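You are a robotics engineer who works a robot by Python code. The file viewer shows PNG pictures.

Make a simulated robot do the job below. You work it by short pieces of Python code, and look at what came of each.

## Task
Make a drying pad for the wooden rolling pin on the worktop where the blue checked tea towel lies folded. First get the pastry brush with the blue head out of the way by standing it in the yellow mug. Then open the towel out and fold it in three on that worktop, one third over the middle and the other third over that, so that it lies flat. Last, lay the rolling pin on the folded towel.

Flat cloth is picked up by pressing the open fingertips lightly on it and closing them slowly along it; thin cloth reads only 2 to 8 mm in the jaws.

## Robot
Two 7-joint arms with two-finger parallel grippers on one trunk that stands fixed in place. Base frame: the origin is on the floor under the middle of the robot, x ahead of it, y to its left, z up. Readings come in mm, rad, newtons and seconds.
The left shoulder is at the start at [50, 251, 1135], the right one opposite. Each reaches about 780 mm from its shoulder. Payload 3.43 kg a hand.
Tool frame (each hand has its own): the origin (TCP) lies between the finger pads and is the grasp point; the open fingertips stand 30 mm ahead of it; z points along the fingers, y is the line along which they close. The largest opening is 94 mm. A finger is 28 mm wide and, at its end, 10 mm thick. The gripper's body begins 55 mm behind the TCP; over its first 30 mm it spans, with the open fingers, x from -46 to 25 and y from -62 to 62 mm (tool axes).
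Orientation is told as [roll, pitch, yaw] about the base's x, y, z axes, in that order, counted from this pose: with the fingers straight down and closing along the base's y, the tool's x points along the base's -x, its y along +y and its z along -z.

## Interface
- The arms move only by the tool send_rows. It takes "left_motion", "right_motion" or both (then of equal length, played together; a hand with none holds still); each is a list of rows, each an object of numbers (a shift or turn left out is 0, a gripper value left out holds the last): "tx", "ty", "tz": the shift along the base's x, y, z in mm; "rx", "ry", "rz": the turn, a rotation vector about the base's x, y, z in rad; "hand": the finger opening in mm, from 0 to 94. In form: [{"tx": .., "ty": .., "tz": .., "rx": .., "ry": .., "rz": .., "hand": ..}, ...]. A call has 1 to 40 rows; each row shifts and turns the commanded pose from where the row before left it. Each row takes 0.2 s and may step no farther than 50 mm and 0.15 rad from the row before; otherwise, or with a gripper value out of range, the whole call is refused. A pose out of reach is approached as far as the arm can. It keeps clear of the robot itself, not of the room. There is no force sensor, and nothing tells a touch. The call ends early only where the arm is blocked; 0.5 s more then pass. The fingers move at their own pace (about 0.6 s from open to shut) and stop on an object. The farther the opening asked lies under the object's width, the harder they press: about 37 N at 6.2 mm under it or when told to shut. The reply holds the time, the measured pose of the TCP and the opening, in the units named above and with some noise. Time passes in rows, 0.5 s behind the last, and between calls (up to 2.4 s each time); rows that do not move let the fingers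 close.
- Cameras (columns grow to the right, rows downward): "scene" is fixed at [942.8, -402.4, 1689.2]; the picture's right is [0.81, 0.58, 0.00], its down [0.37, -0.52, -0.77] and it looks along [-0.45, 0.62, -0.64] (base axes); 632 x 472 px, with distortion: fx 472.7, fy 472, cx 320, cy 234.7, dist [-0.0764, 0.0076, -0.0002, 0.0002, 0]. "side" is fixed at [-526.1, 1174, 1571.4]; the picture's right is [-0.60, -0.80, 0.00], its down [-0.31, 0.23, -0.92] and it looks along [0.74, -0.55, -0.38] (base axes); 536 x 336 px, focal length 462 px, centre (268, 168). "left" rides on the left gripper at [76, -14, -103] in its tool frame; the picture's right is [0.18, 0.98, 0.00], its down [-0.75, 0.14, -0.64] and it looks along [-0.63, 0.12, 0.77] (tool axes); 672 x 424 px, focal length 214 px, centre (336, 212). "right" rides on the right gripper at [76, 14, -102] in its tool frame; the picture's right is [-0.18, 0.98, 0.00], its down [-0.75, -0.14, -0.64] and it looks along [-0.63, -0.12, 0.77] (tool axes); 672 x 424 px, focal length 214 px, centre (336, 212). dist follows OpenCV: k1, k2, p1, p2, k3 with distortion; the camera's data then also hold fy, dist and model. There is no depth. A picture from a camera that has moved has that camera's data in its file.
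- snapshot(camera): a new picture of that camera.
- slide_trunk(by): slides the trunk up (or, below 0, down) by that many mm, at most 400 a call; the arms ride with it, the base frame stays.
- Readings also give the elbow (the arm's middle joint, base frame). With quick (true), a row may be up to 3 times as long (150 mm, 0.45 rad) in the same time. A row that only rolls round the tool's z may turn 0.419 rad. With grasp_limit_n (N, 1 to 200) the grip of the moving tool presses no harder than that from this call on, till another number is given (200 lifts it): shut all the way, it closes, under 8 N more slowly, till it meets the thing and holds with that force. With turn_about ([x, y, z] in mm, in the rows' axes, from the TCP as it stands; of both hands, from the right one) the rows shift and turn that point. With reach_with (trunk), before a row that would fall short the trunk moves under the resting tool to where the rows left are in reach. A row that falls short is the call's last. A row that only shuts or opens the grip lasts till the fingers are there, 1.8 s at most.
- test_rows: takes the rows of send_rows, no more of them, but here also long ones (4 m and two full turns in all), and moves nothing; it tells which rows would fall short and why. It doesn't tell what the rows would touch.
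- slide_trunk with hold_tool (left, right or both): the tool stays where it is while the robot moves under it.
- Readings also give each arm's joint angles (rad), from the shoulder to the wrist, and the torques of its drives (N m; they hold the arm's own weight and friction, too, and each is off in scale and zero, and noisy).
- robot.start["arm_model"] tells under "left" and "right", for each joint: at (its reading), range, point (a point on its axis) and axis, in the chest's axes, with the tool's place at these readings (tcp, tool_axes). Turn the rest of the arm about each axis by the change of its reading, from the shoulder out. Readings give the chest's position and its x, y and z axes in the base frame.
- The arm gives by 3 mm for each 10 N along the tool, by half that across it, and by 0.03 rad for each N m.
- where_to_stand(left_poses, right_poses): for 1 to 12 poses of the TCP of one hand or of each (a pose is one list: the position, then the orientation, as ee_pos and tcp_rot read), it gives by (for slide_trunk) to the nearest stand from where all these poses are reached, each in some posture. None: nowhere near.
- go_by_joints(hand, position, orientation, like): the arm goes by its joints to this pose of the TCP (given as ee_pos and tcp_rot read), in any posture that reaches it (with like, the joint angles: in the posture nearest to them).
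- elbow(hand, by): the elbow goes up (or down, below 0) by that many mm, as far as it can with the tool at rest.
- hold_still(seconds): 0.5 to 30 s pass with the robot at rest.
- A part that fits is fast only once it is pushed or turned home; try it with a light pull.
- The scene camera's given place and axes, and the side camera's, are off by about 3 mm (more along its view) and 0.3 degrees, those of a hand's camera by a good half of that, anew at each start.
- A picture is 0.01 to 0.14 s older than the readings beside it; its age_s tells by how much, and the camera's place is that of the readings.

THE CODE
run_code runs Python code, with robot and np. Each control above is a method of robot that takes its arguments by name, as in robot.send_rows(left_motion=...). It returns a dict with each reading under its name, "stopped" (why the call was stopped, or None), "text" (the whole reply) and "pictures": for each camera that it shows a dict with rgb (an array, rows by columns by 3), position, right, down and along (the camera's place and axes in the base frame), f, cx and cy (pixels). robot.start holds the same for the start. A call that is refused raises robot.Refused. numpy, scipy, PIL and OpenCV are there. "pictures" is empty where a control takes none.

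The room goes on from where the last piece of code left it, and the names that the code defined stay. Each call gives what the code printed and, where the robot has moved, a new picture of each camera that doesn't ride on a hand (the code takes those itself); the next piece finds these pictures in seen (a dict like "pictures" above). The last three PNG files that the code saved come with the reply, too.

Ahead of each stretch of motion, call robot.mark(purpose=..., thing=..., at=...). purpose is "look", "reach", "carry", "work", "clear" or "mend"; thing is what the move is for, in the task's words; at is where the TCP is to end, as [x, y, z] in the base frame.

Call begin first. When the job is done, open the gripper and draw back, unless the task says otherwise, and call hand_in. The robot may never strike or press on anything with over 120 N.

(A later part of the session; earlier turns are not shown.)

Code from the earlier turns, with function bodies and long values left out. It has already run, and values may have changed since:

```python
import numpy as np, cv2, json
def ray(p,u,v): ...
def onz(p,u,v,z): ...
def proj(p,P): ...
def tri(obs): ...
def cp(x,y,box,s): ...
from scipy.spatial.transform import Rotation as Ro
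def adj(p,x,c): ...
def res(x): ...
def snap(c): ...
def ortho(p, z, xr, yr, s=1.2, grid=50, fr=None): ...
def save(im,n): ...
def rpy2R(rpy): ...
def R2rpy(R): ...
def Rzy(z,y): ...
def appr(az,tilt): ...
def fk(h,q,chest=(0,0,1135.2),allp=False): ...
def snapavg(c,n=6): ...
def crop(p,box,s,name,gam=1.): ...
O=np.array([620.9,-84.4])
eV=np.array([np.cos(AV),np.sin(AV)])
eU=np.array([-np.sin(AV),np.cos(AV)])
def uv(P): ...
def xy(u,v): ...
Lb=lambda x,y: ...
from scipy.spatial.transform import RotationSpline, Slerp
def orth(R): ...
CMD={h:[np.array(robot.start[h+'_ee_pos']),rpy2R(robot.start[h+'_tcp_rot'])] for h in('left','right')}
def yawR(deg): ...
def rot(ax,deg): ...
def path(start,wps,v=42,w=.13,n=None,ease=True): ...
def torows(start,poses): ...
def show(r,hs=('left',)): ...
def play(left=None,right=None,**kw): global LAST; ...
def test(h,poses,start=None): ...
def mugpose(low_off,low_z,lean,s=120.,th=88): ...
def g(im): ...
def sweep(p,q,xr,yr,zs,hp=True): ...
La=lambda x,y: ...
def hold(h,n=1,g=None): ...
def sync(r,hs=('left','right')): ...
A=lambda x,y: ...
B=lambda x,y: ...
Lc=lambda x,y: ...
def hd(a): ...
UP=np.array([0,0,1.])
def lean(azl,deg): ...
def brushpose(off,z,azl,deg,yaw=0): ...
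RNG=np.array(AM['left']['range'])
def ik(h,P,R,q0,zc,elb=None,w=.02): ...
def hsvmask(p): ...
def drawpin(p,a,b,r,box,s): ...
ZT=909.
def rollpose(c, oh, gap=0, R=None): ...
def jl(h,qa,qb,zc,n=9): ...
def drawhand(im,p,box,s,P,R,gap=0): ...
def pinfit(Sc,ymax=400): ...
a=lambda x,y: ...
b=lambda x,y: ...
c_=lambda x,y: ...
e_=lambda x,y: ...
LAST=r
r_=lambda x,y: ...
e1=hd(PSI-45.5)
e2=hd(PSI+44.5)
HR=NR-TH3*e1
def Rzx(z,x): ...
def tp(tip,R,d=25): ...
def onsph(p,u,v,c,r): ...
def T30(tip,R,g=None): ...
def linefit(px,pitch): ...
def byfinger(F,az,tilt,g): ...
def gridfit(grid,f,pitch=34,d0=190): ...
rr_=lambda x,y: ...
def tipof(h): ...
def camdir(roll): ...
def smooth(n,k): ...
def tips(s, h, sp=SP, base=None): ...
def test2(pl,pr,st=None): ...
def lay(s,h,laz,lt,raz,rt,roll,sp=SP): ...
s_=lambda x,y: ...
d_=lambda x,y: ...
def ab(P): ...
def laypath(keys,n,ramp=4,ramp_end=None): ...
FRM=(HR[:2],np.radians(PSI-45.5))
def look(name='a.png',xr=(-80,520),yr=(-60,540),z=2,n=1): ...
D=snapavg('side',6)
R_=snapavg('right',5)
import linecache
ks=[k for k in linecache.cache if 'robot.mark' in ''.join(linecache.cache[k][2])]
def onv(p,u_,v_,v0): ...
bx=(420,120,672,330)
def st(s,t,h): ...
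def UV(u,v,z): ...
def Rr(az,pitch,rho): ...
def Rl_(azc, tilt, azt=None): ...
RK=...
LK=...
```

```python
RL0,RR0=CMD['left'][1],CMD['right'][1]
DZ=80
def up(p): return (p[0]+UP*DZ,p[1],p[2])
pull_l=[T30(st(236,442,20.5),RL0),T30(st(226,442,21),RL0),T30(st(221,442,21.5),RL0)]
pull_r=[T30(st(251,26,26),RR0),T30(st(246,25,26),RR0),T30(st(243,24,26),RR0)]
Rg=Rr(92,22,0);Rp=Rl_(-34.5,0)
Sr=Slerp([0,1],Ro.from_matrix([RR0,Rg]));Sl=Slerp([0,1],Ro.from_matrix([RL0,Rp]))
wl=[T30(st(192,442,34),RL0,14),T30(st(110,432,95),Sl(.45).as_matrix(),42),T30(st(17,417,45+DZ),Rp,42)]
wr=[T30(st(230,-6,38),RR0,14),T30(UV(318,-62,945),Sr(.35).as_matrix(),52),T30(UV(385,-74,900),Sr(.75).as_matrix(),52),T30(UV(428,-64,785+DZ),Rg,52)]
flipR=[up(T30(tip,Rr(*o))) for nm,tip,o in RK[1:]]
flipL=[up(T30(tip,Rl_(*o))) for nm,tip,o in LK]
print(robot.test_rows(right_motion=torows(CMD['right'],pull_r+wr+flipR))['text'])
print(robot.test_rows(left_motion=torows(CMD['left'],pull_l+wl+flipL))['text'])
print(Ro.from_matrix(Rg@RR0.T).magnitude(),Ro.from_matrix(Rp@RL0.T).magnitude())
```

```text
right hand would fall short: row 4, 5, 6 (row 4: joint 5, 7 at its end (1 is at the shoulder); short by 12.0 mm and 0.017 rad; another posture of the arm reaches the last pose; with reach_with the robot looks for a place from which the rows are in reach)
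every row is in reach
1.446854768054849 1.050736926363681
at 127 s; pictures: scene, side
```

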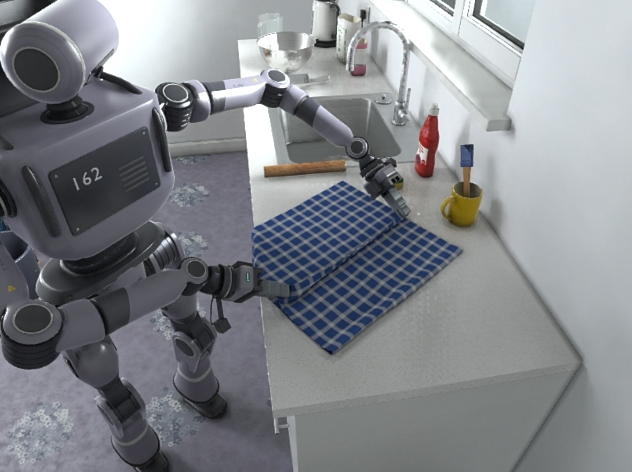

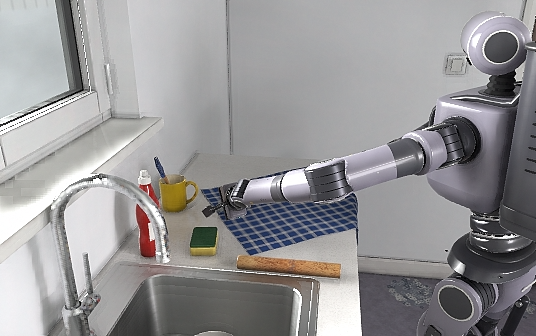

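```python
print(Ro.from_matrix(Rr(55,-30,-60)@RR0.T).magnitude())
pull_r=[T30(st(251,26,26),Rr(55,-30,-59)),T30(st(246,25,26),Rr(55,-30,-57.5)),T30(st(243,24,26.5),Rr(55,-30,-56))]
wr=[T30(st(230,-6,38),Rr(57,-27,-45),14),T30(UV(318,-62,945),Rr(67,-13,-20),52),T30(UV(385,-74,900),Rr(82,8,-3),52),T30(UV(428,-64,785+DZ),Rg,52)]
print(robot.test_rows(right_motion=torows(CMD['right'],pull_r+wr+flipR))['text'])
n=13
tl=path(pull_l[-1],wl,n=n);tr=path(pull_r[-1],wr,n=n)
test2(pull_l+tl,pull_r+tr)
for p in tr:
    P,R=p[:2];tip=P+R[:,2]*30;cam=P+R@np.array([76,14,-102])
    body=[P+R@np.array([x,y,z]) for x in(-46,25) for y in(-62,62) for z in(-55,-85)]
    print(uv(tip),tip[2].round(),'cam',uv(cam),cam[2].round(),'body',[(int(uv(b)[1]),int(b[2])) for b in body if uv(b)[1]>-45 and b[2]<950],p[2])
```

```text
0.0015716529574317597
right hand would fall short: row 5, 6 (row 5: joint 5, 7 at its end (1 is at the shoulder); short by 81.0 mm and 0.401 rad; another posture of the arm reaches the last pose; with reach_with the robot looks for a place from which the rows are in reach)
16 32.736 0.131 right hand would fall short: row 6, 7 (row 6: joint 5, 7 at its end (1 is at the shoulder); short by 13.0 mm and 0.07 rad; another posture of the arm reaches the last pose; with reach_with the robot looks for a place from which the rows are in reach)
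[263.8  33.1] 941.0 cam [185.5 -97.6] 954.0 body [] 14
[263.   11.6] 947.0 cam [ 188.8 -122.2] 949.0 body [] 52
[274.7  -9.5] 948.0 cam [ 203.5 -144.5] 938.0 body [] 52
[291.7 -32.8] 947.0 cam [ 222.3 -167.2] 924.0 body [] 52
[309.1 -53.2] 946.0 cam [ 240.9 -185.1] 909.0 body [] 52
[323.2 -65.9] 944.0 cam [ 255.9 -194. ] 894.0 body [] 52
[338.5 -72.3] 936.0 cam [ 271.8 -195.1] 874.0 body [] 52
[355.6 -74.5] 924.0 cam [ 289.3 -190.7] 850.0 body [] 52
[373.1 -74.4] 910.0 cam [ 307.4 -182.5] 824.0 body [] 52
[389.9 -73.7] 896.0 cam [ 325. -172.] 799.0 body [] 52
[407.7 -70.5] 882.0 cam [ 344.3 -157.5] 773.0 body [] 52
[421.6 -66.3] 871.0 cam [ 360.4 -144.3] 754.0 body [] 52
[428. -64.] 865.0 cam [ 368.2 -137.8] 745.0 body [] 52
at 127 s; pictures: scene, side
```

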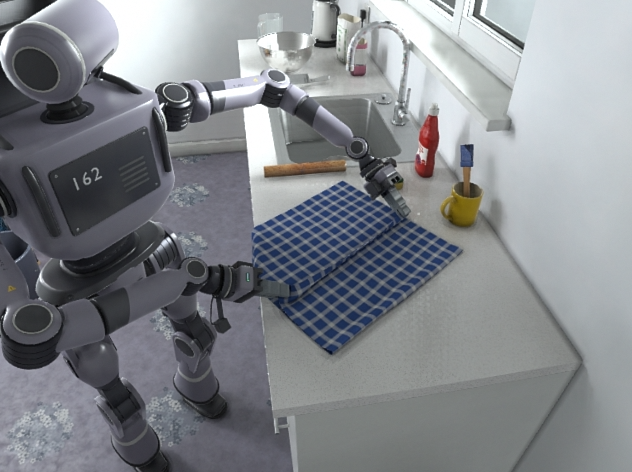

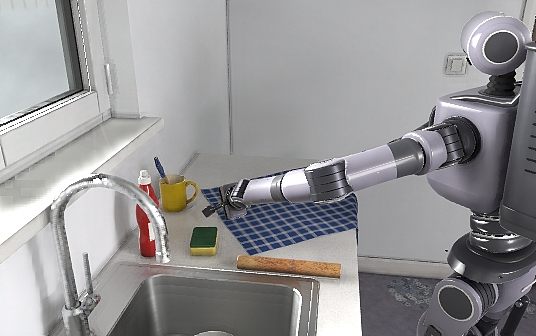

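```python
import itertools
def tryR(w,n=13):
    tr=path(pull_r[-1],w,n=n)
    rows=torows(CMD['right'],pull_r+tr+flipR)
    mx=max(np.linalg.norm([x['rx'],x['ry'],x['rz']]) for x in rows[:3+n])
    return robot.test_rows(right_motion=rows)['text'][:150],round(mx,3)
for r1,(a2,p2,r2),(a3,p3,r3),r4 in [(-42,(62,-22,-12),(78,0,12),10),(-42,(66,-26,-12),(85,-5,12),10),(-42,(60,-15,-10),(70,12,12),10),(-40,(60,-25,-5),(75,-5,25),15),(-42,(72,-22,-15),(90,0,5),8)]:
    w=[T30(st(230,-6,38),Rr(56,-29,r1),14),T30(UV(318,-62,945),Rr(a2,p2,r2),52),T30(UV(385,-74,900),Rr(a3,p3,r3),52),T30(UV(428,-64,785+DZ),Rr(92,22,r4),52)]
    print(r1,a2,p2,r2,a3,p3,r3,r4,tryR(w,15))
```

```text
-42 62 -22 -12 78 0 12 10 ('right hand would fall short: row 8, 9 (row 8: joint 5, 7 at its end (1 is at the shoulder); short by 11.0 mm and 0.035 rad; another posture of the arm', np.float64(0.133))
-42 66 -26 -12 85 -5 12 10 ('every row is in reach', np.float64(0.132))
-42 60 -15 -10 70 12 12 10 ('right hand would fall short: row 8, 9, 10, 11, 12, 13 (row 8: joint 5, 7 at its end (1 is at the shoulder); short by 27.0 mm and 0.14 rad; another pos', np.float64(0.14))
-40 60 -25 -5 75 -5 25 15 ('right hand would fall short: row 8, 9 (row 8: joint 5, 7 at its end (1 is at the shoulder); short by 8.0 mm and 0.035 rad; another posture of the arm ', np.float64(0.153))
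-42 72 -22 -15 90 0 5 8 ('every row is in reach', np.float64(0.122))
at 127 s; pictures: scene, side
```

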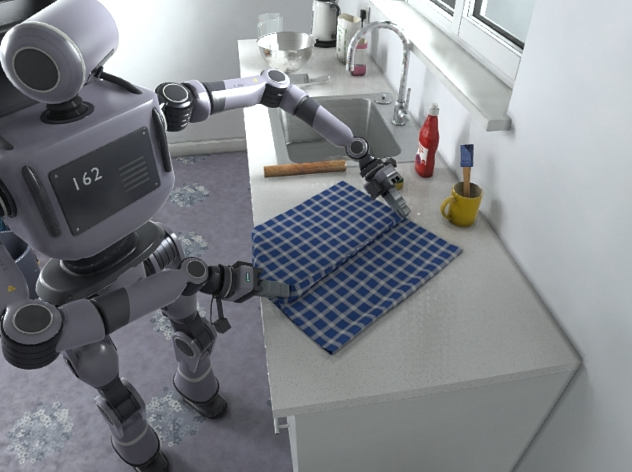

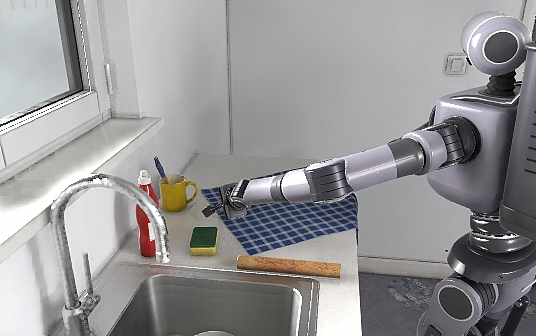

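```python
robot.mark(purpose='work',thing='blue checked tea towel: draw the first third straight over the middle',at=[float(x) for x in pull_l[-1][0].round()])
play(left=pull_l,right=pull_r)
S=snapavg('scene',4)
save(ortho(S,ZT+3,(-40,470),(-40,500),2.4,50,FRM),'a.png')
L=snap('left');R_=snap('right');save(np.hstack([crop(L,(200,60,470,260),3,None,.7),crop(R_,(200,40,470,240),3,None,.7)]),'b.png')
```

```text
t 127.6 stopped None
left [511.3, 554.1, 946.2] err [ 1.2 -1.  -1.5] [-0.007 -0.001 -0.   ] gap 1.8 q [0.993, 1.449, -1.442, 1.396, 2.412, -0.248, -2.506] elbow [98.6, 544.1, 1178.6] tau [6.78, 8.47, 5.47, -1.3, 0.09, 0.59, 0.09]
right [450.8, 116.0, 951.3] err [ 0.4 -1.1  0.8] [-0.001 -0.006  0.003] gap 1.8 q [1.23, 0.229, -1.74, 1.695, -2.864, 0.623, -2.99] elbow [325.3, -298.0, 1106.4] tau [12.03, -1.02, 6.82, 1.77, -0.33, -0.22, -0.04]
chest [-0.1, -0.3, 1208.7]
at 128 s; pictures: scene, side, a.png, b.png
```

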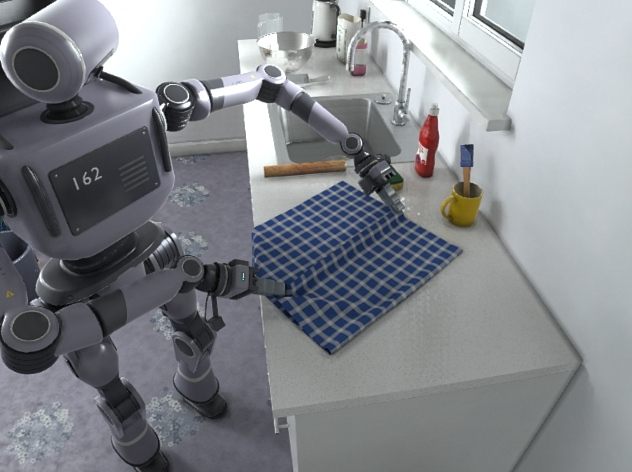

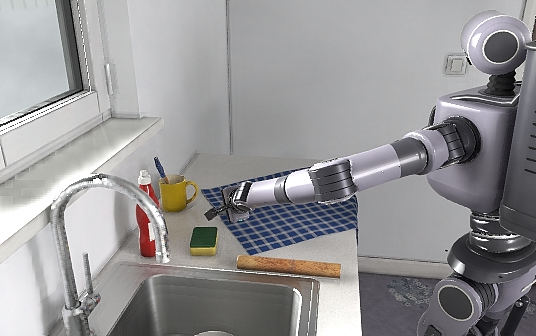

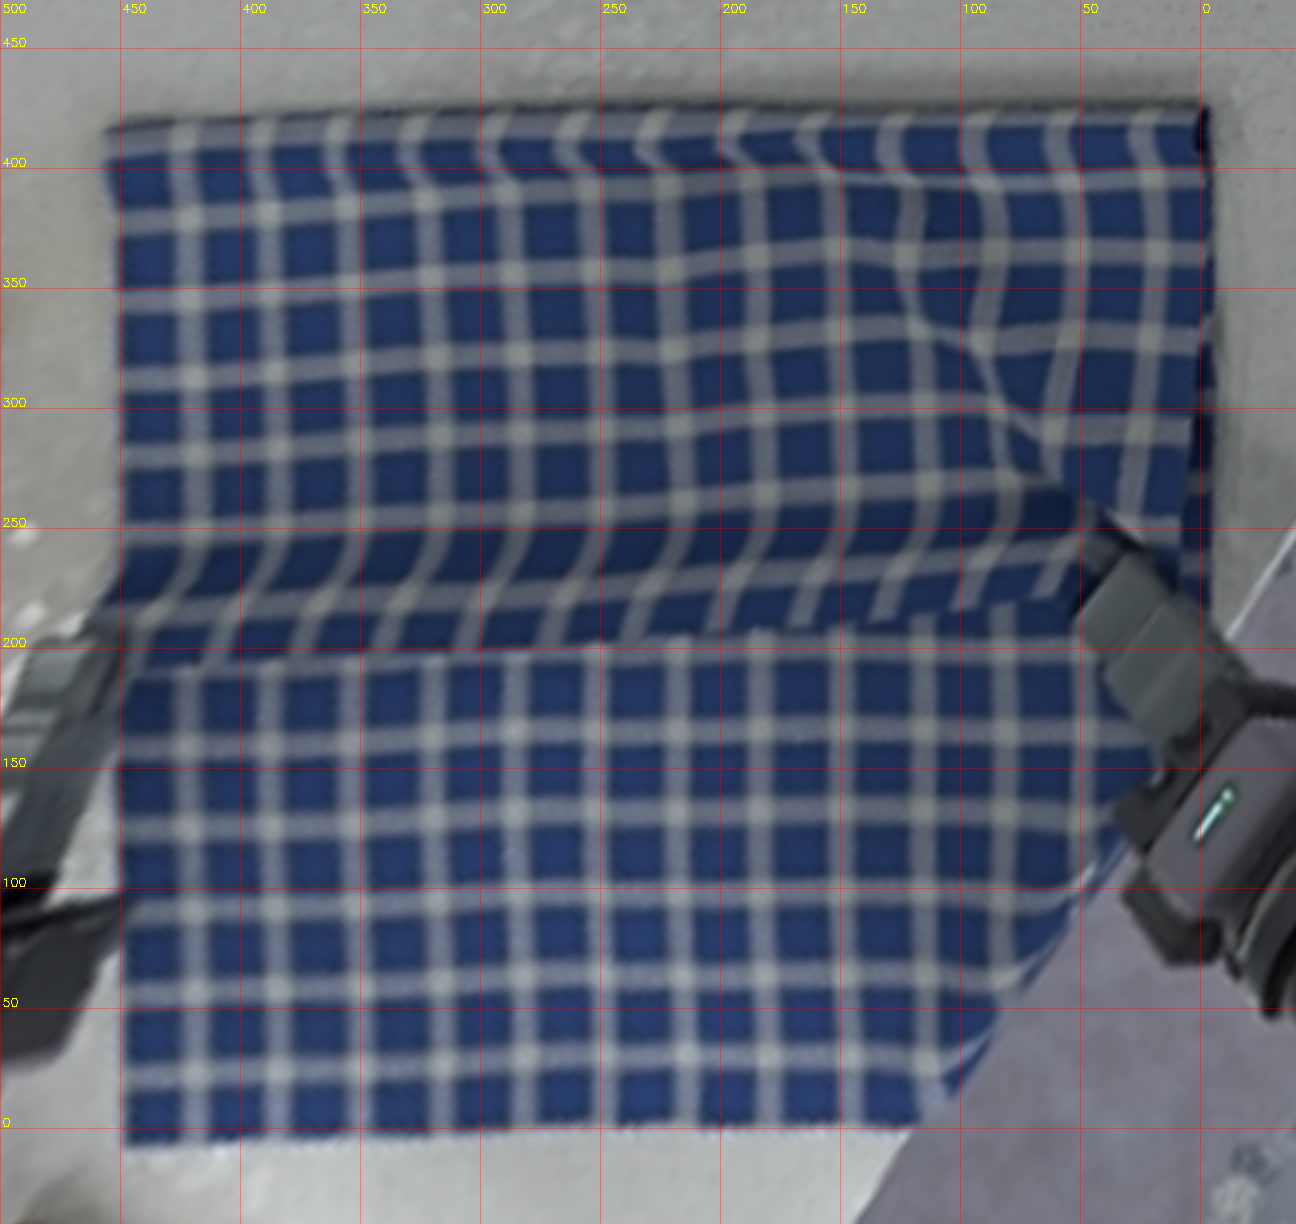

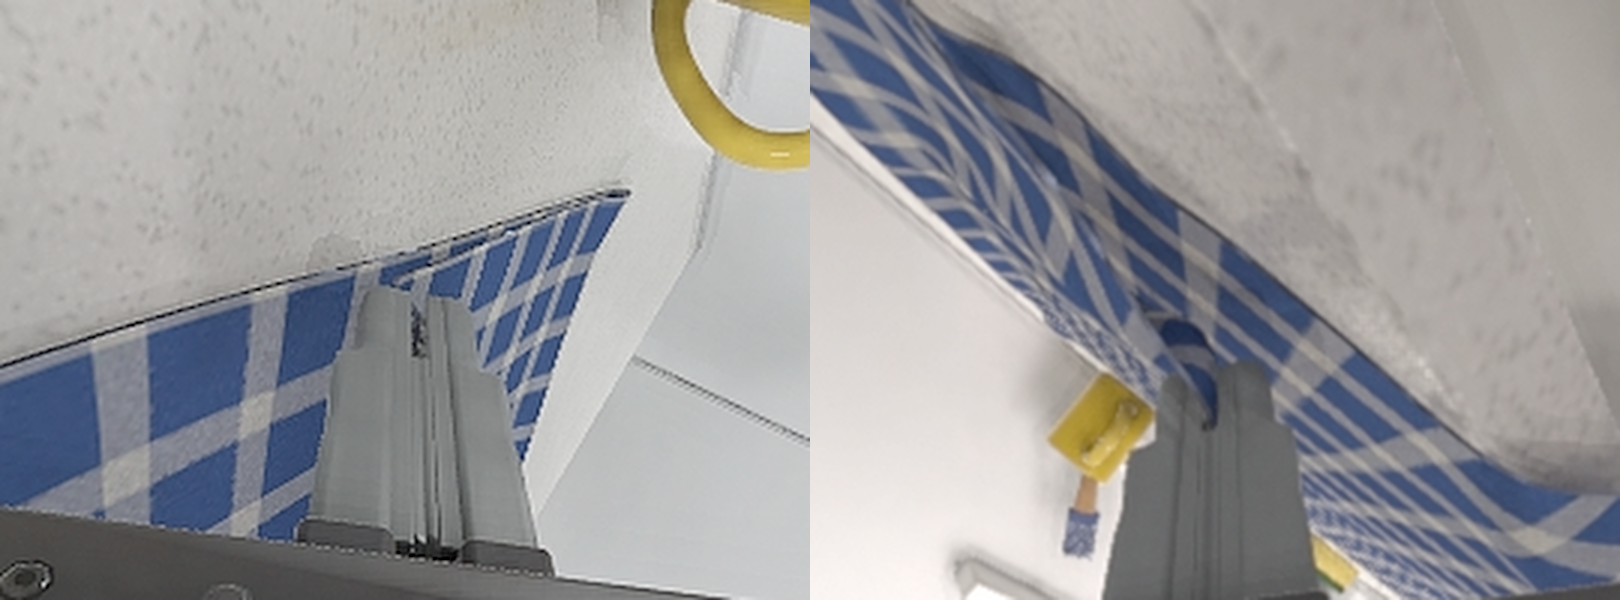

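```python
Rg=Rr(92,22,8)
wr=[T30(st(230,-6,38),Rr(56,-29,-42),14),T30(UV(318,-62,945),Rr(70,-24,-12),52),T30(UV(385,-74,900),Rr(88,-3,9),52),T30(UV(428,-66,785+DZ),Rg,52)]
n=14
tl=path(CMD['left'],wl,n=n);tr=path(CMD['right'],wr,n=n)
tl[0]=tl[0][:2]+(14,);tl[1]=tl[1][:2]+(14,);tr[0]=tr[0][:2]+(14,);tr[1]=tr[1][:2]+(14,);tr[2]=tr[2][:2]+(14,)
for p in tl[:5]:print(ab(p[0]+p[1][:,2]*30),p[2])
for p in tr[:6]:print(ab(p[0]+p[1][:,2]*30),p[2])
r=test2(tl,tr)
if 'every row' in r['text']:
    robot.mark(purpose='clear',thing='blue checked tea towel, first third laid',at=[float(x) for x in tl[2][0].round()])
    play(left=hold('left',1,14),right=hold('right',1,14))
    robot.mark(purpose='reach',thing='blue checked tea towel, the two corners of the near hem',at=[float(x) for x in T30(st(17,417,0),Rp)[0].round()])
    play(left=tl,right=tr)
    S=snapavg('scene',4);D=snapavg('side',4)
    save(ortho(S,ZT+3,(-40,470),(-40,500),2.4,50,FRM),'a.png')
    L=snapavg('left',3);R_=snapavg('right',3);crop(L,(0,0,672,424),2,'b.png',.8);crop(R_,(0,0,672,424),2,'c.png',.8)
```

```text
[206.9 442.2  27. ] 14
[180.5 441.   41.6] 14
[159.1 438.9  58.7] 42
[145.  437.2  71.1] 42
[133.1 435.6  81.1] 42
[241.2  14.   31.1] 14
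[232.8  -3.3  37.6] 14
[214.9 -14.9  38. ] 14
[187.  -26.4  37.4] 52
[158.8 -35.2  36.6] 52
[138.2 -39.   35.5] 52
14 30.153 0.137 every row is in reach
t 128.6 stopped None
left [511.6, 554.2, 946.1] err [ 1.5 -0.9 -1.6] [-0.007 -0.001 -0.   ] gap 13.9 q [0.993, 1.447, -1.442, 1.395, 2.412, -0.25, -2.506] elbow [98.8, 543.0, 1182.5] tau [6.82, 8.95, 5.22, -0.06, 0.15, 0.55, 0.14]
right [449.6, 115.9, 950.1] err [-0.8 -1.2 -0.4] [-0.002 -0.005  0.001] gap 14.0 q [1.229, 0.23, -1.74, 1.698, -2.868, 0.625, -2.99] elbow [324.3, -301.3, 1106.2] tau [12.54, -1.04, 6.94, 2.17, -0.32, -0.4, -0.04]
chest [0.0, -0.4, 1208.8]
t 132.1 stopped None
left [328.4, 570.5, 1062.3] err [-1.4 -0.5 -1.7] [-0.006  0.004  0.001] gap 41.7 q [1.094, 1.676, -0.998, 1.649, 1.632, -1.669, -2.18] elbow [43.8, 549.8, 1224.8] tau [4.4, 7.05, 4.99, -0.63, 0.19, 0.03, 0.17]
right [274.3, 145.2, 854.0] err [-0.5 -1.6  0.2] [ 0.005 -0.002 -0.008] gap 51.9 q [0.623, 0.054, -1.819, 1.012, -2.642, -1.042, -2.782] elbow [222.2, -247.3, 963.0] tau [8.05, -3.18, 4.09, 3.86, 0.29, -0.95, -0.03]
chest [-1.2, -1.8, 1209.0]
at 132 s; pictures: scene, side, a.png, b.png, c.png
```

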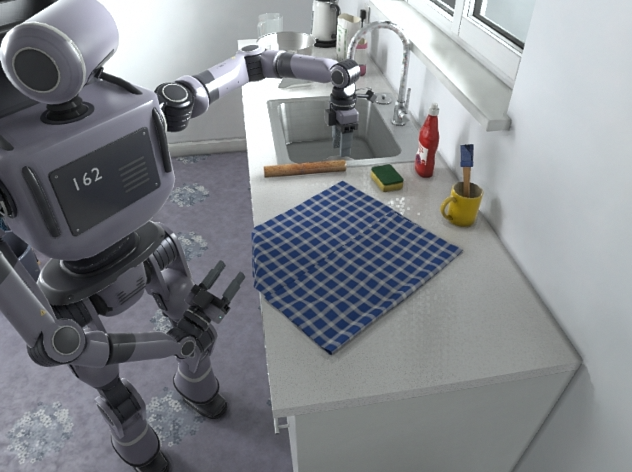

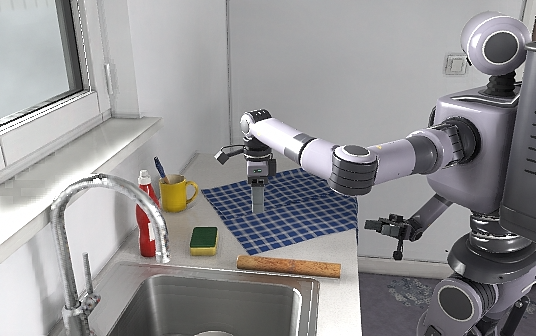

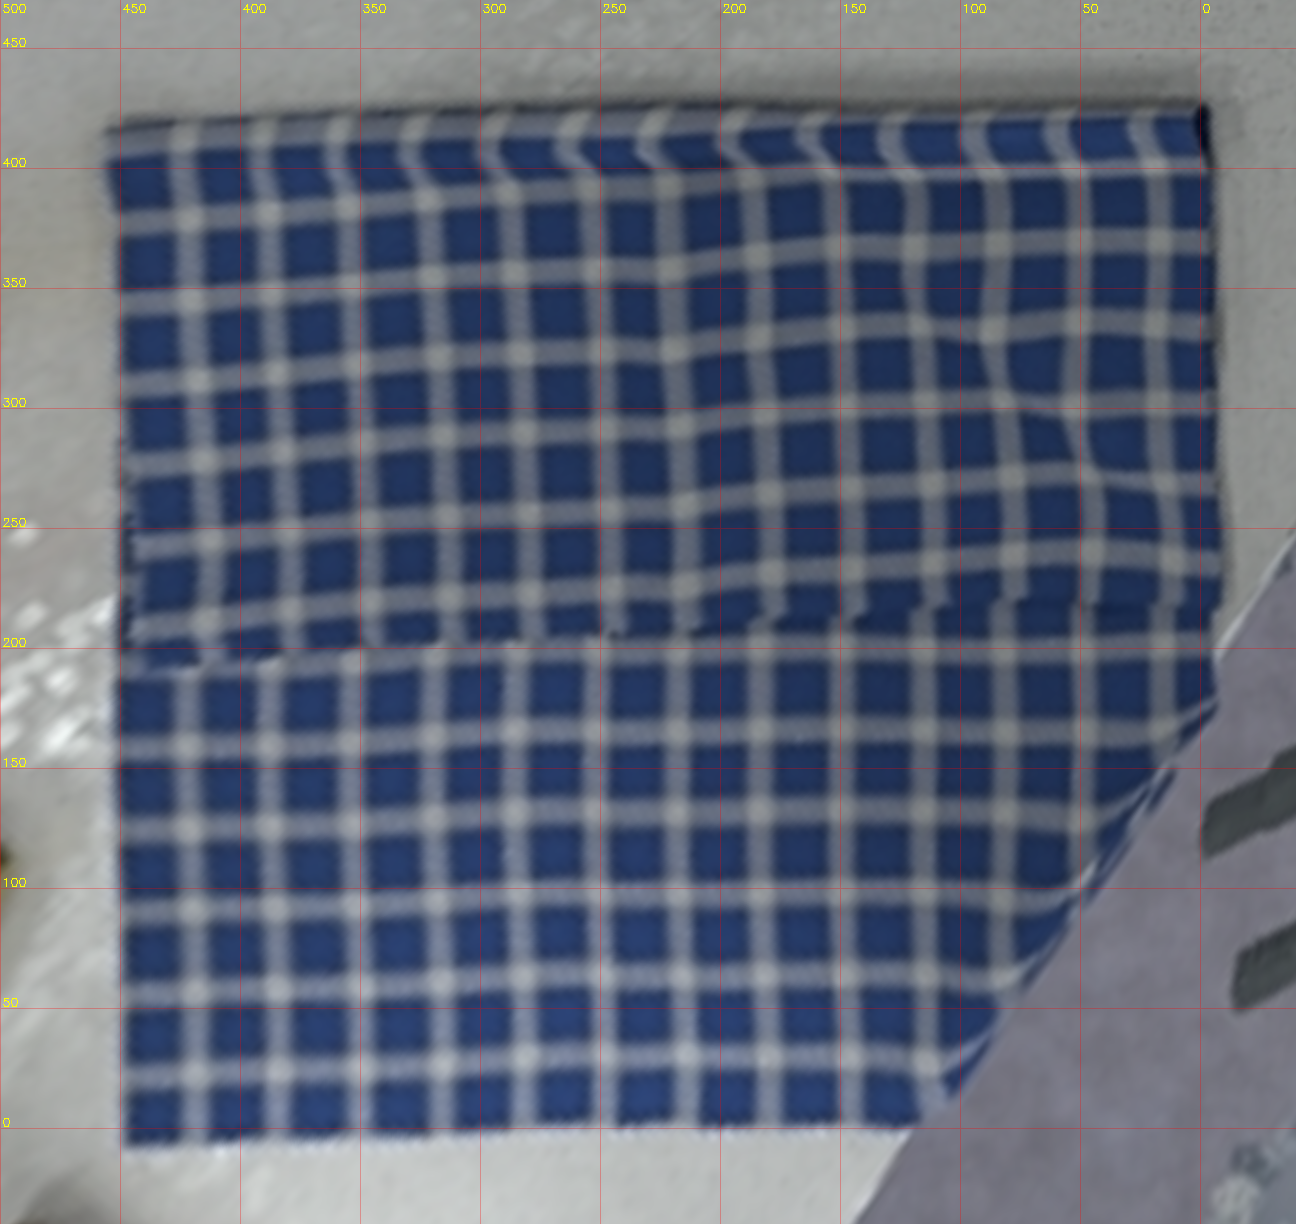

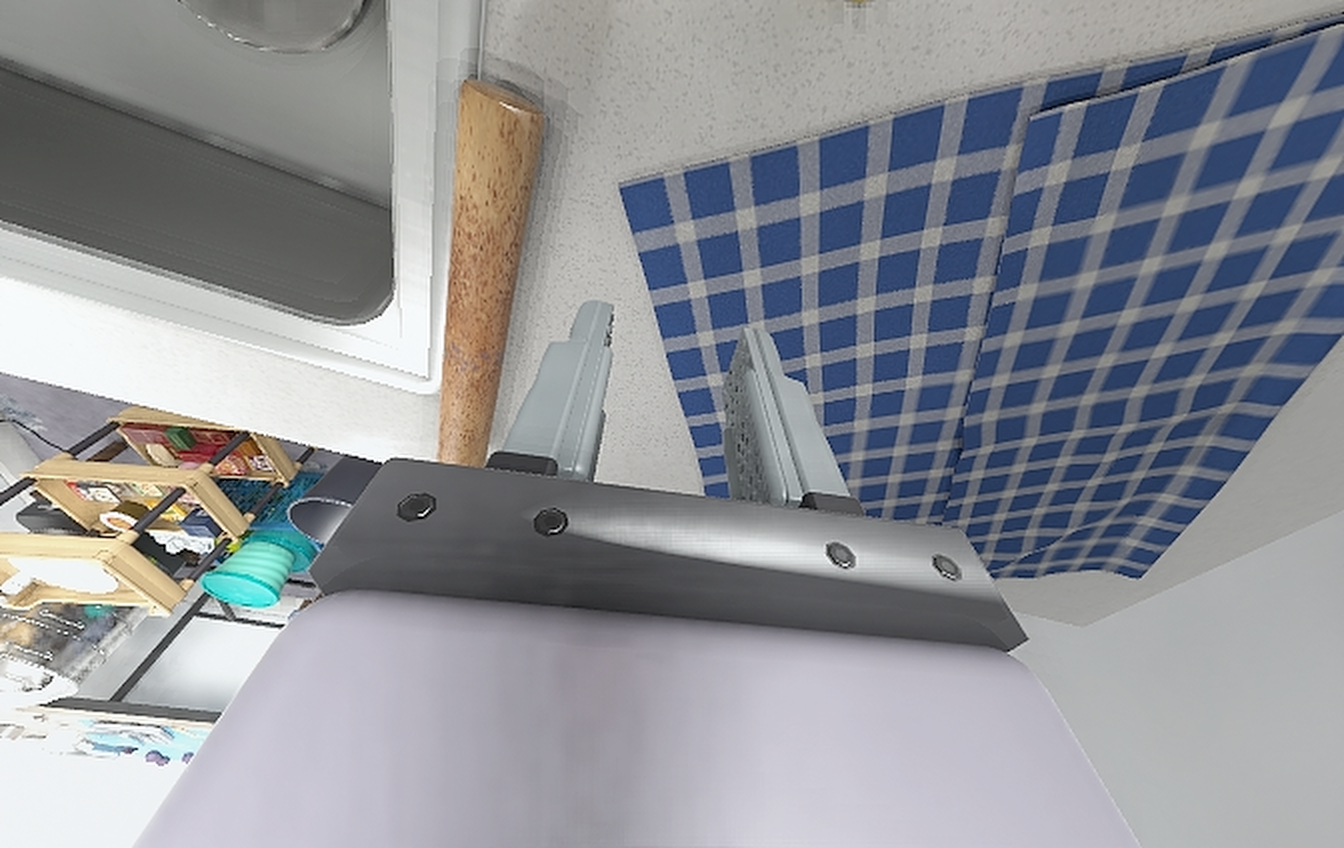

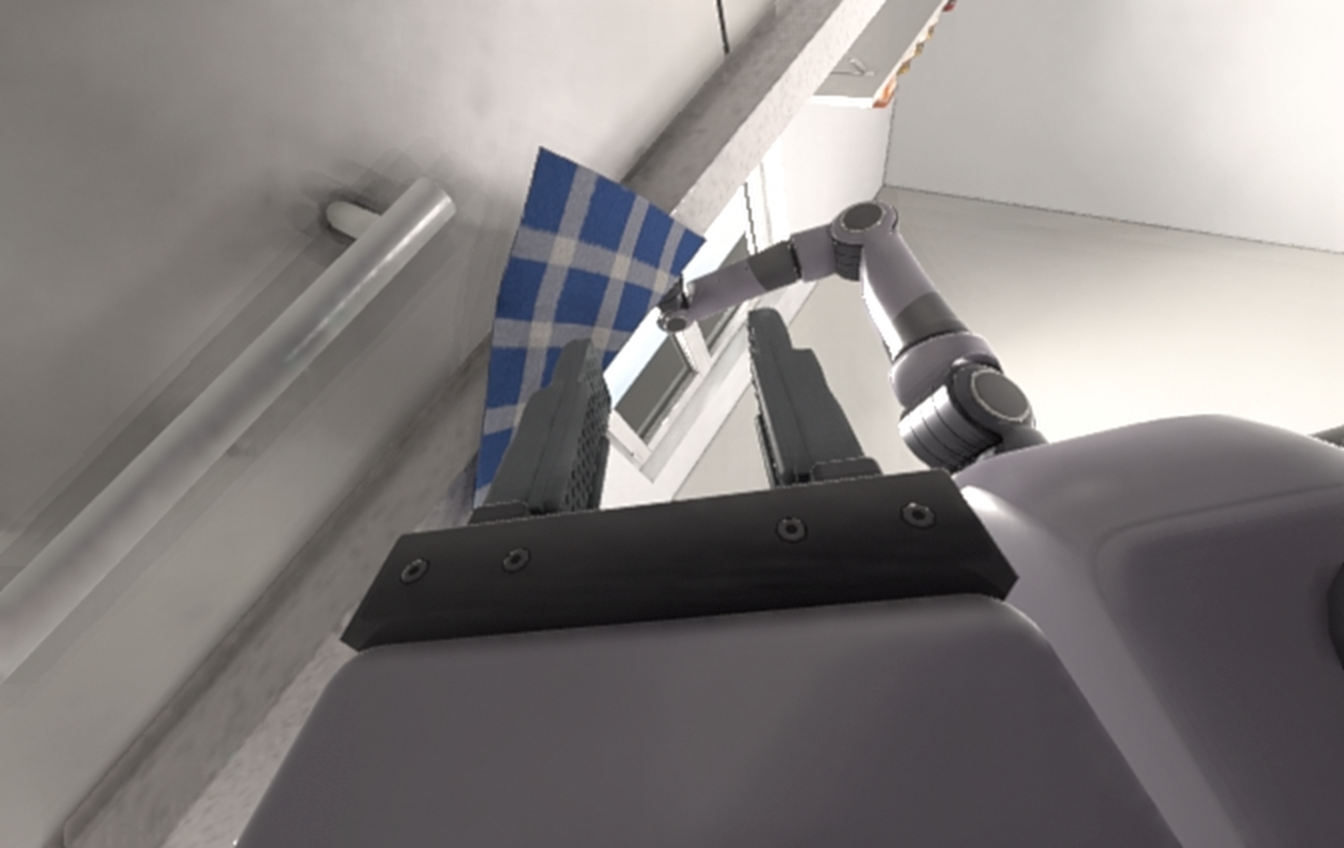

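```python
RA,LA=R_,L
r=robot.slide_trunk(by=-78);LAST=r;sync(r);show(r,('left','right'))
LB=snapavg('left',4);RB=snapavg('right',4)
crop(LB,(130,20,530,280),3,'a.png',.8);crop(RB,(130,40,530,300),3,'b.png',.7);crop(RA,(130,40,530,300),3,'c.png',.7)
```

```text
t 133.6 stopped None
left [328.4, 569.7, 984.8] err [0. 0. 0.] [0. 0. 0.] gap 41.7 q [1.159, 1.672, -1.054, 1.649, 1.625, -1.676, -2.178] elbow [39.6, 548.1, 1145.3] tau [4.11, 6.71, 5.0, -0.14, 0.11, 0.14, 0.05]
right [272.8, 143.3, 776.7] err [0. 0. 0.] [0. 0. 0.] gap 51.9 q [0.625, 0.056, -1.82, 1.014, -2.639, -1.04, -2.784] elbow [218.6, -250.5, 886.4] tau [7.32, -4.06, 3.69, 3.52, 0.16, -1.14, 0.02]
chest [-0.5, 0.8, 1130.3]
at 134 s; pictures: scene, side, a.png, b.png, c.png
```

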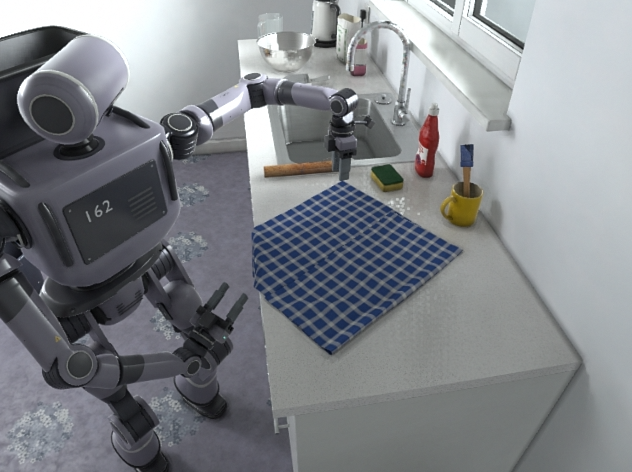

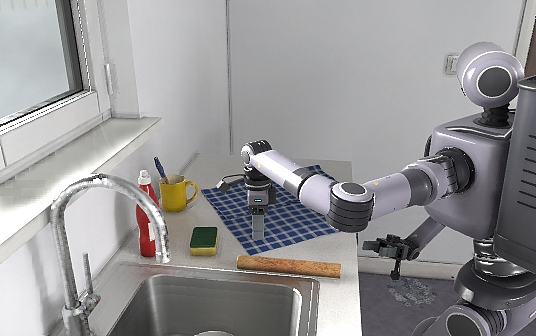

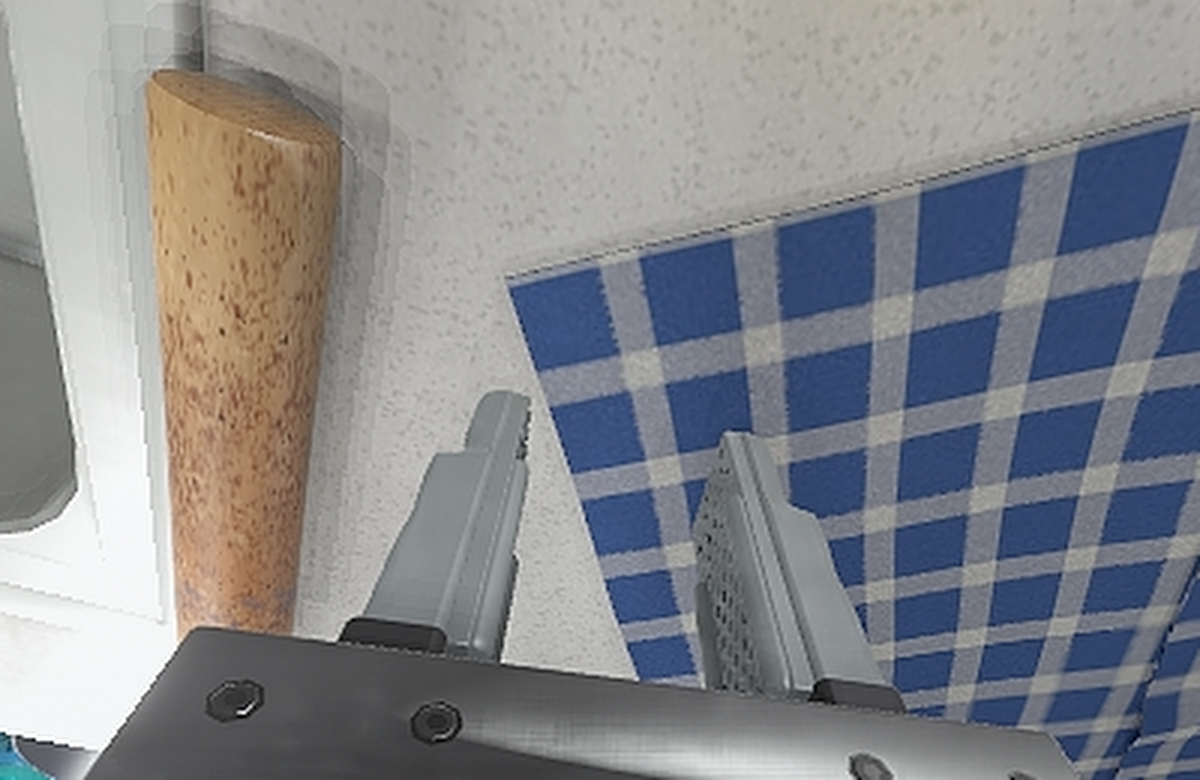

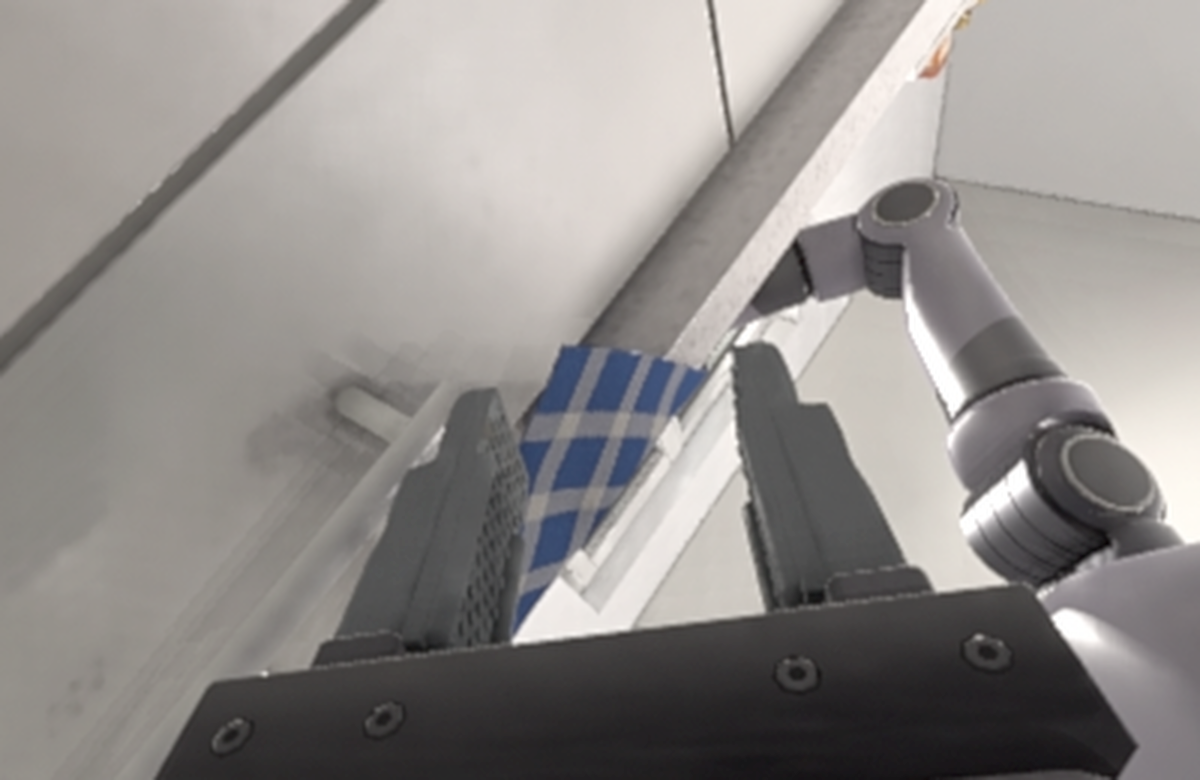

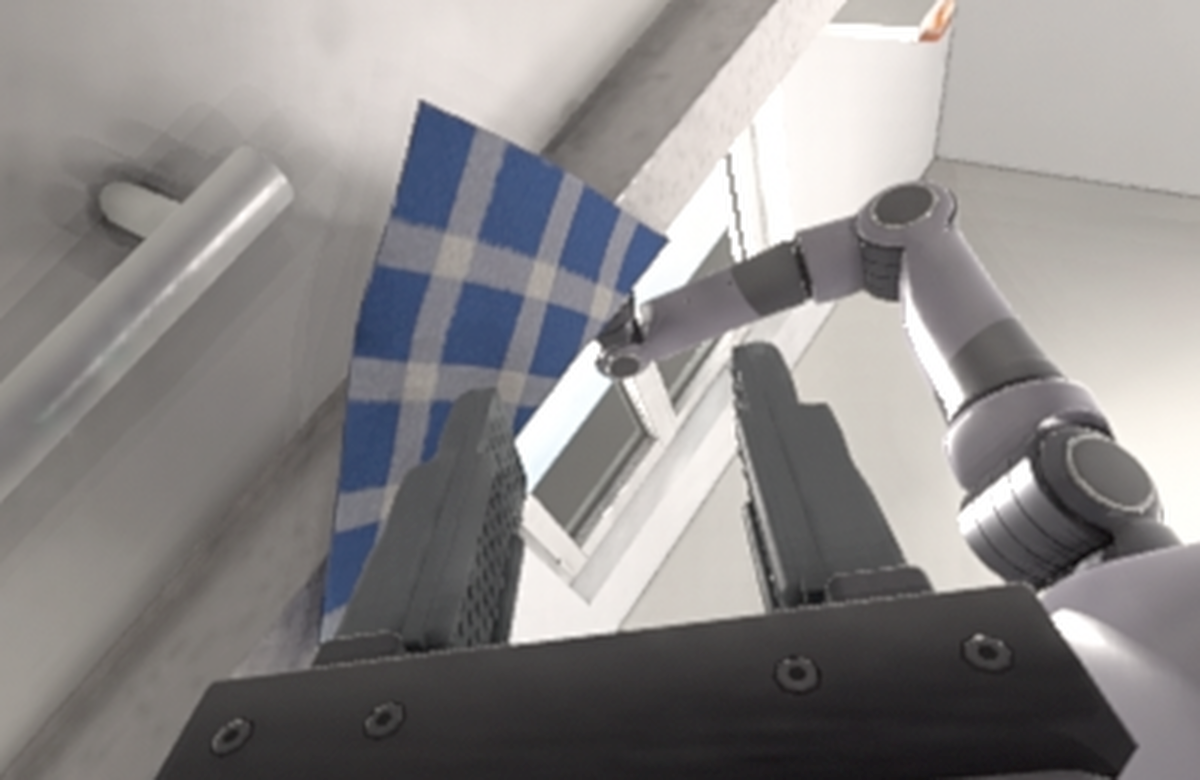

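```python
bx=(130,40,530,300)
A_=lambda x,y:(RA,*cp(x,y,bx,3));B_=lambda x,y:(RB,*cp(x,y,bx,3))
G={}
for nm,a,b in [('corner',(421,99),(562,345)),('x11',(453,258),(569,425)),('x12',(539,282),(609,424)),('x21',(420,381),(559,503)),('x22',(511,387),(594,498)),('edge1',(384,243),(529,430)),('hem1',(489,138),(598,348)),('hem2',(572,185),(648,357)),('hemtop',(668,240),(707,371)),('post foot',(120,203),(349,402)),('bar end',(263,176),(452,396))]:
    X,e=tri([A_(*a),B_(*b)]);G[nm]=X;print(nm,X,e,uv(X))
bl=(130,20,530,280)
for nm,b,a in [('corner',(505,276),(619,184)),('x11',(641,368),(687,232)),('x21',(762,343),(745,220)),('x31',(892,316),(808,203)),('x12',(663,471),(697,273))]:
    X,e=tri([(LB,*cp(*b,bl,3)),(LA,*cp(*a,(0,0),2))]);print(nm,ab(X),e,ab(onz(LB,*cp(*b,bl,3),911)),ab(onz(LB,*cp(*b,bl,3),910)))
print(ab(tipof('left')))
```

```text
corner [291.8 223.2 810.7] [0.3, 0.3] [450.1 -19.1]
x11 [303.4 219.2 844.6] [0.8, 0.8] [439.1 -13.7]
x12 [294.2 241.6 878.9] [1.2, 1.2] [461.5  -4.5]
x21 [314.8 190.7 851. ] [3.6, 3.6] [410.8 -25.5]
x22 [310.4 216.5 892.2] [0.5, 0.5] [432.2 -10.6]
edge1 [312.  208.9 827.9] [0.3, 0.3] [425.7 -14.7]
hem1 [284.9 235.9 829.8] [0.7, 0.7] [464.  -15.2]
hem2 [272.1 251.4 858.9] [1.0, 1.0] [484.  -13.4]
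hemtop [250.9 279.9 911.8] [0.3, 0.3] [519.2  -8.6]
post foot [365.8 225.5 806.4] [0.4, 0.4] [399.8  35.3]
bar end [328.9 216.  808.9] [0.3, 0.3] [418.9   2.3]
corner [ -7.  449.8  -4.5] [0.0, 0.0] [ -5.6 451.3   2. ] [ -5.8 451.1   1. ]
x11 [ 24.3 420.4   0.6] [0.2, 0.2] [ 24.2 421.    2. ] [ 24.2 420.6   1. ]
x21 [ 57.4 420.   -1.3] [0.6, 0.6] [ 57.5 421.6   2. ] [ 57.7 421.1   1. ]
x31 [ 88.5 425.3  10.1] [0.3, 0.3] [ 91.5 422.1   2. ] [ 91.8 421.7   1. ]
x12 [ 26.9 414.2  46.6] [0.0, 0.0] [ 25.3 387.2   2. ] [ 25.3 386.6   1. ]
[ 15.9 415.2  45.8]
at 134 s; pictures: none, as the robot has not moved
```

```python
def to_uvz(P): P=np.atleast_2d(P);d=P[:,:2]-O;return np.c_[d@eU,d@eV,P[:,2]]
C0=G['corner'];da=G['hem2']-C0;da/=np.linalg.norm(da);db=G['edge1']-C0;db/=np.linalg.norm(db)
print(da@db)
aa,bb=np.meshgrid(np.arange(0,75,3.),np.arange(0,75,3.));CL=C0+aa.reshape(-1,1)*da+bb.reshape(-1,1)*db
def boxpts(xr,yr,zr,s=5):
    g=np.meshgrid(*[np.linspace(a,b,max(2,int((b-a)/s)+1)) for a,b in(xr,yr,zr)]);return np.c_[[x.ravel() for x in g]].T
def handpts(g):
    o=[]
    for sg in(1,-1):
        for xr,yr,zr in[((-14,14),(g/2,g/2+10),(8,30)),((-15,15),(g/2,g/2+16),(-20,8)),((-16,16),(g/2,g/2+23),(-55,-20))]:
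            p=boxpts(xr,yr,zr,4);p[:,1]*=sg;o.append(p)
    return np.vstack(o)
BODY=boxpts((-46,25),(-62,62),(-110,-55),10)
def envclear(W):
    q=to_uvz(W)
    dh=np.sqrt(np.maximum(q[:,0]-419,0)**2+np.maximum(np.hypot(q[:,1]-2.3,q[:,2]-809)-6.5,0)**2)
    dp=np.sqrt(np.maximum(np.hypot(q[:,0]-400,q[:,2]-808)-5,0)**2+np.maximum(2-q[:,1],0)**2)
    dd=35-q[:,1]
    dc=np.hypot(np.maximum(-q[:,1],0),np.maximum(np.maximum(877-q[:,2],q[:,2]-909),0))
    return np.minimum(np.minimum(dh,dp),np.minimum(dd,dc)).min()
from scipy.spatial import cKDTree
TC=cKDTree(CL);HP={g:handpts(g) for g in(26,32,38)}
res=[]
for az in(84,92,100):
 for pit in(10,22,34):
  for rho in(10,25,40):
   R=Rr(az,pit,rho)
   for g in HP:
    for off in(-6,-3,0,3):
     for al,lat in((20,17),(24,20),(18,23)):
        yin=R[:,1]*np.sign(R[:2,1]@eV)
        tip=C0+R[:,2]*al-R[:,0]*lat+yin*off;P=tip-R[:,2]*30
        W=P+HP[g]@R.T;c1=envclear(W);c2=envclear(P+BODY@R.T);c3=TC.query(W)[0].min()
        res.append((min(c1,c2*1.0,c3*2+1),az,pit,rho,g,off,al,lat,c1,c2,c3))
res.sort(reverse=True)
for x in res[:18]:print(np.round(x,1))
```

```text
0.01559899371619605
[ 3.6 84.  34.  10.  26.  -6.  20.  17.   9.3 31.1  1.3]
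[ 3.5 92.  34.  10.  26.  -6.  20.  17.   7.6 18.7  1.2]
[ 3.5 84.  22.  10.  32.  -3.  24.  20.   3.8 24.   1.2]
[ 3.5 84.  22.  10.  38.  -6.  24.  20.   3.8 25.9  1.2]
[ 3.4 84.  34.  10.  38.  -6.  24.  20.   3.5 27.8  1.2]
[ 3.4 84.  34.  10.  32.  -3.  24.  20.   3.5 26.   1.2]
[ 3.2 84.  10.  25.  26.  -6.  20.  17.   6.8 23.   1.1]
[ 3.2 84.  10.  25.  32.  -6.  18.  23.   3.7 24.7  1.1]
[ 3.1 84.  22.  25.  32.  -6.  20.  17.   3.1 21.9  1.2]
[ 3.1 84.  22.  25.  26.  -3.  20.  17.   3.1 19.9  1.2]
[ 3.1 92.  22.  25.  26.  -6.  20.  17.   4.1  7.9  1. ]
[ 3.1 84.  34.  10.  26.   0.  24.  20.   3.5 24.2  1. ]
[  3.  100.   10.   10.   32.   -6.   18.   23.    3.2   5.2   1. ]
[ 3.  84.  10.  25.  26.  -3.  18.  23.   3.7 22.7  1. ]
[ 2.9 84.  34.  10.  38.  -6.  18.  23.   3.5 32.6  1. ]
[ 2.9 84.  34.  10.  32.  -3.  18.  23.   3.5 30.8  1. ]
[ 2.9 84.  34.  10.  26.   0.  18.  23.   3.5 29.   1. ]
[ 2.9 84.  10.  10.  32.  -6.  18.  23.   6.9 29.9  1. ]
at 134 s; pictures: none, as the robot has not moved
```

```python
res=[]
HP={g:handpts(g) for g in(24,30,36)}
for az in(80,88,96,104):
 for pit in(-10,0,10,20,35,50):
  for rho in(0,12,24,36,48):
   R=Rr(az,pit,rho);yin=R[:,1]*np.sign(R[:2,1]@eV)
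   for al,lat in((16,14),(20,17),(14,20),(18,23)):
    for off in(-12,-9,-6,-3,0):
     tip=C0+R[:,2]*al-R[:,0]*lat+yin*off;P=tip-R[:,2]*30
     c2=envclear(P+BODY@R.T)
     if c2<5: continue
     q=(CL-P)@R;m=(abs(q[:,0])<15)&(q[:,2]<31)
     for g in HP:
        c3=g/2-abs(q[m,1]).max()
        if c3<-3: continue
        c1=envclear(P+HP[g]@R.T)
        res.append((min(c1,c2,c3*1.5+3),az,pit,rho,g,off,al,lat,c1,c2,c3,m.sum()*9))
res.sort(reverse=True)
np.set_printoptions(linewidth=200,suppress=True)
for x in res[:30]:print(np.round(x,1))
```

```text
[  3.6  80.   35.   36.   30.   -9.   16.   14.    4.2  31.8   0.4 648. ]
[  3.6  80.   35.   36.   24.   -6.   16.   14.    4.2  31.1   0.4 648. ]
[  3.6  80.   35.   36.   36.  -12.   16.   14.    4.2  32.8   0.4 648. ]
[  3.5  80.   20.   48.   30.  -12.   14.   20.    3.5  27.3   2.7 828. ]
[  3.5  80.   20.   48.   24.   -9.   14.   20.    3.5  26.8   1.3 828. ]
[  3.5  88.   10.   36.   30.   -9.   16.   14.    3.5  13.8   0.6 918. ]
[  3.5  88.   10.   36.   36.  -12.   16.   14.    3.5  16.2   0.6 918. ]
[  3.3  80.   20.   36.   30.   -9.   16.   14.    4.6  27.6   0.2 801. ]
[  3.3  80.   20.   36.   24.   -6.   16.   14.    4.6  26.1   0.2 801. ]
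[  3.3  80.   20.   36.   36.  -12.   16.   14.    4.6  29.3   0.2 801. ]
[   3.1   80.    10.    36.    36.    -9.    14.    20.     3.1   29.4    0.6 1053. ]
[   3.1   88.    10.    36.    36.   -12.    20.    17.     3.2   14.1    0.1 1143. ]
[  3.   80.   35.   48.   24.  -12.   18.   23.    4.1  29.7   0.  720. ]
[  3.   80.   35.   48.   24.  -12.   14.   20.    5.5  34.6   0.  567. ]
[  3.   80.   35.   48.   24.  -12.   20.   17.    4.1  31.1   0.  810. ]
[  3.   80.   35.   48.   24.  -12.   16.   14.    4.6  36.    0.  648. ]
[  2.9  80.   35.   48.   24.   -9.   14.   20.    2.9  34.8   3.  567. ]
[  2.9  80.   35.   48.   30.  -12.   14.   20.    2.9  34.6   3.  567. ]
[  2.9  80.   20.   36.   36.   -9.   14.   20.    2.9  28.1   1.3 828. ]
[  2.9  80.   20.   36.   24.   -3.   14.   20.    2.9  24.6   0.2 828. ]
[  2.9  80.   20.   36.   30.   -6.   14.   20.    2.9  26.3   1.3 828. ]
[  2.8  88.   20.   48.   24.  -12.   16.   14.    2.8  18.1  -0.  846. ]
[  2.8  88.   20.   48.   24.  -12.   14.   20.    2.8  15.3   0.3 855. ]
[  2.7  88.   20.   36.   36.  -12.   14.   20.    2.7  14.7   0.6 828. ]
[  2.7  88.   20.   36.   30.   -9.   14.   20.    2.7  12.7   0.6 828. ]
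[  2.7  88.   20.   36.   24.   -6.   14.   20.    2.7  10.8   0.6 828. ]
[  2.7  80.   35.   36.   30.   -9.   20.   17.    3.5  27.2  -0.2 828. ]
[  2.7  80.   35.   36.   24.   -6.   20.   17.    3.5  26.3  -0.2 828. ]
[  2.7  80.   35.   36.   36.  -12.   20.   17.    3.5  28.3  -0.2 828. ]
[   2.6   96.     0.    36.    36.   -12.    16.    14.     2.6    8.6    0.6 1026. ]
at 134 s; pictures: none, as the robot has not moved
```

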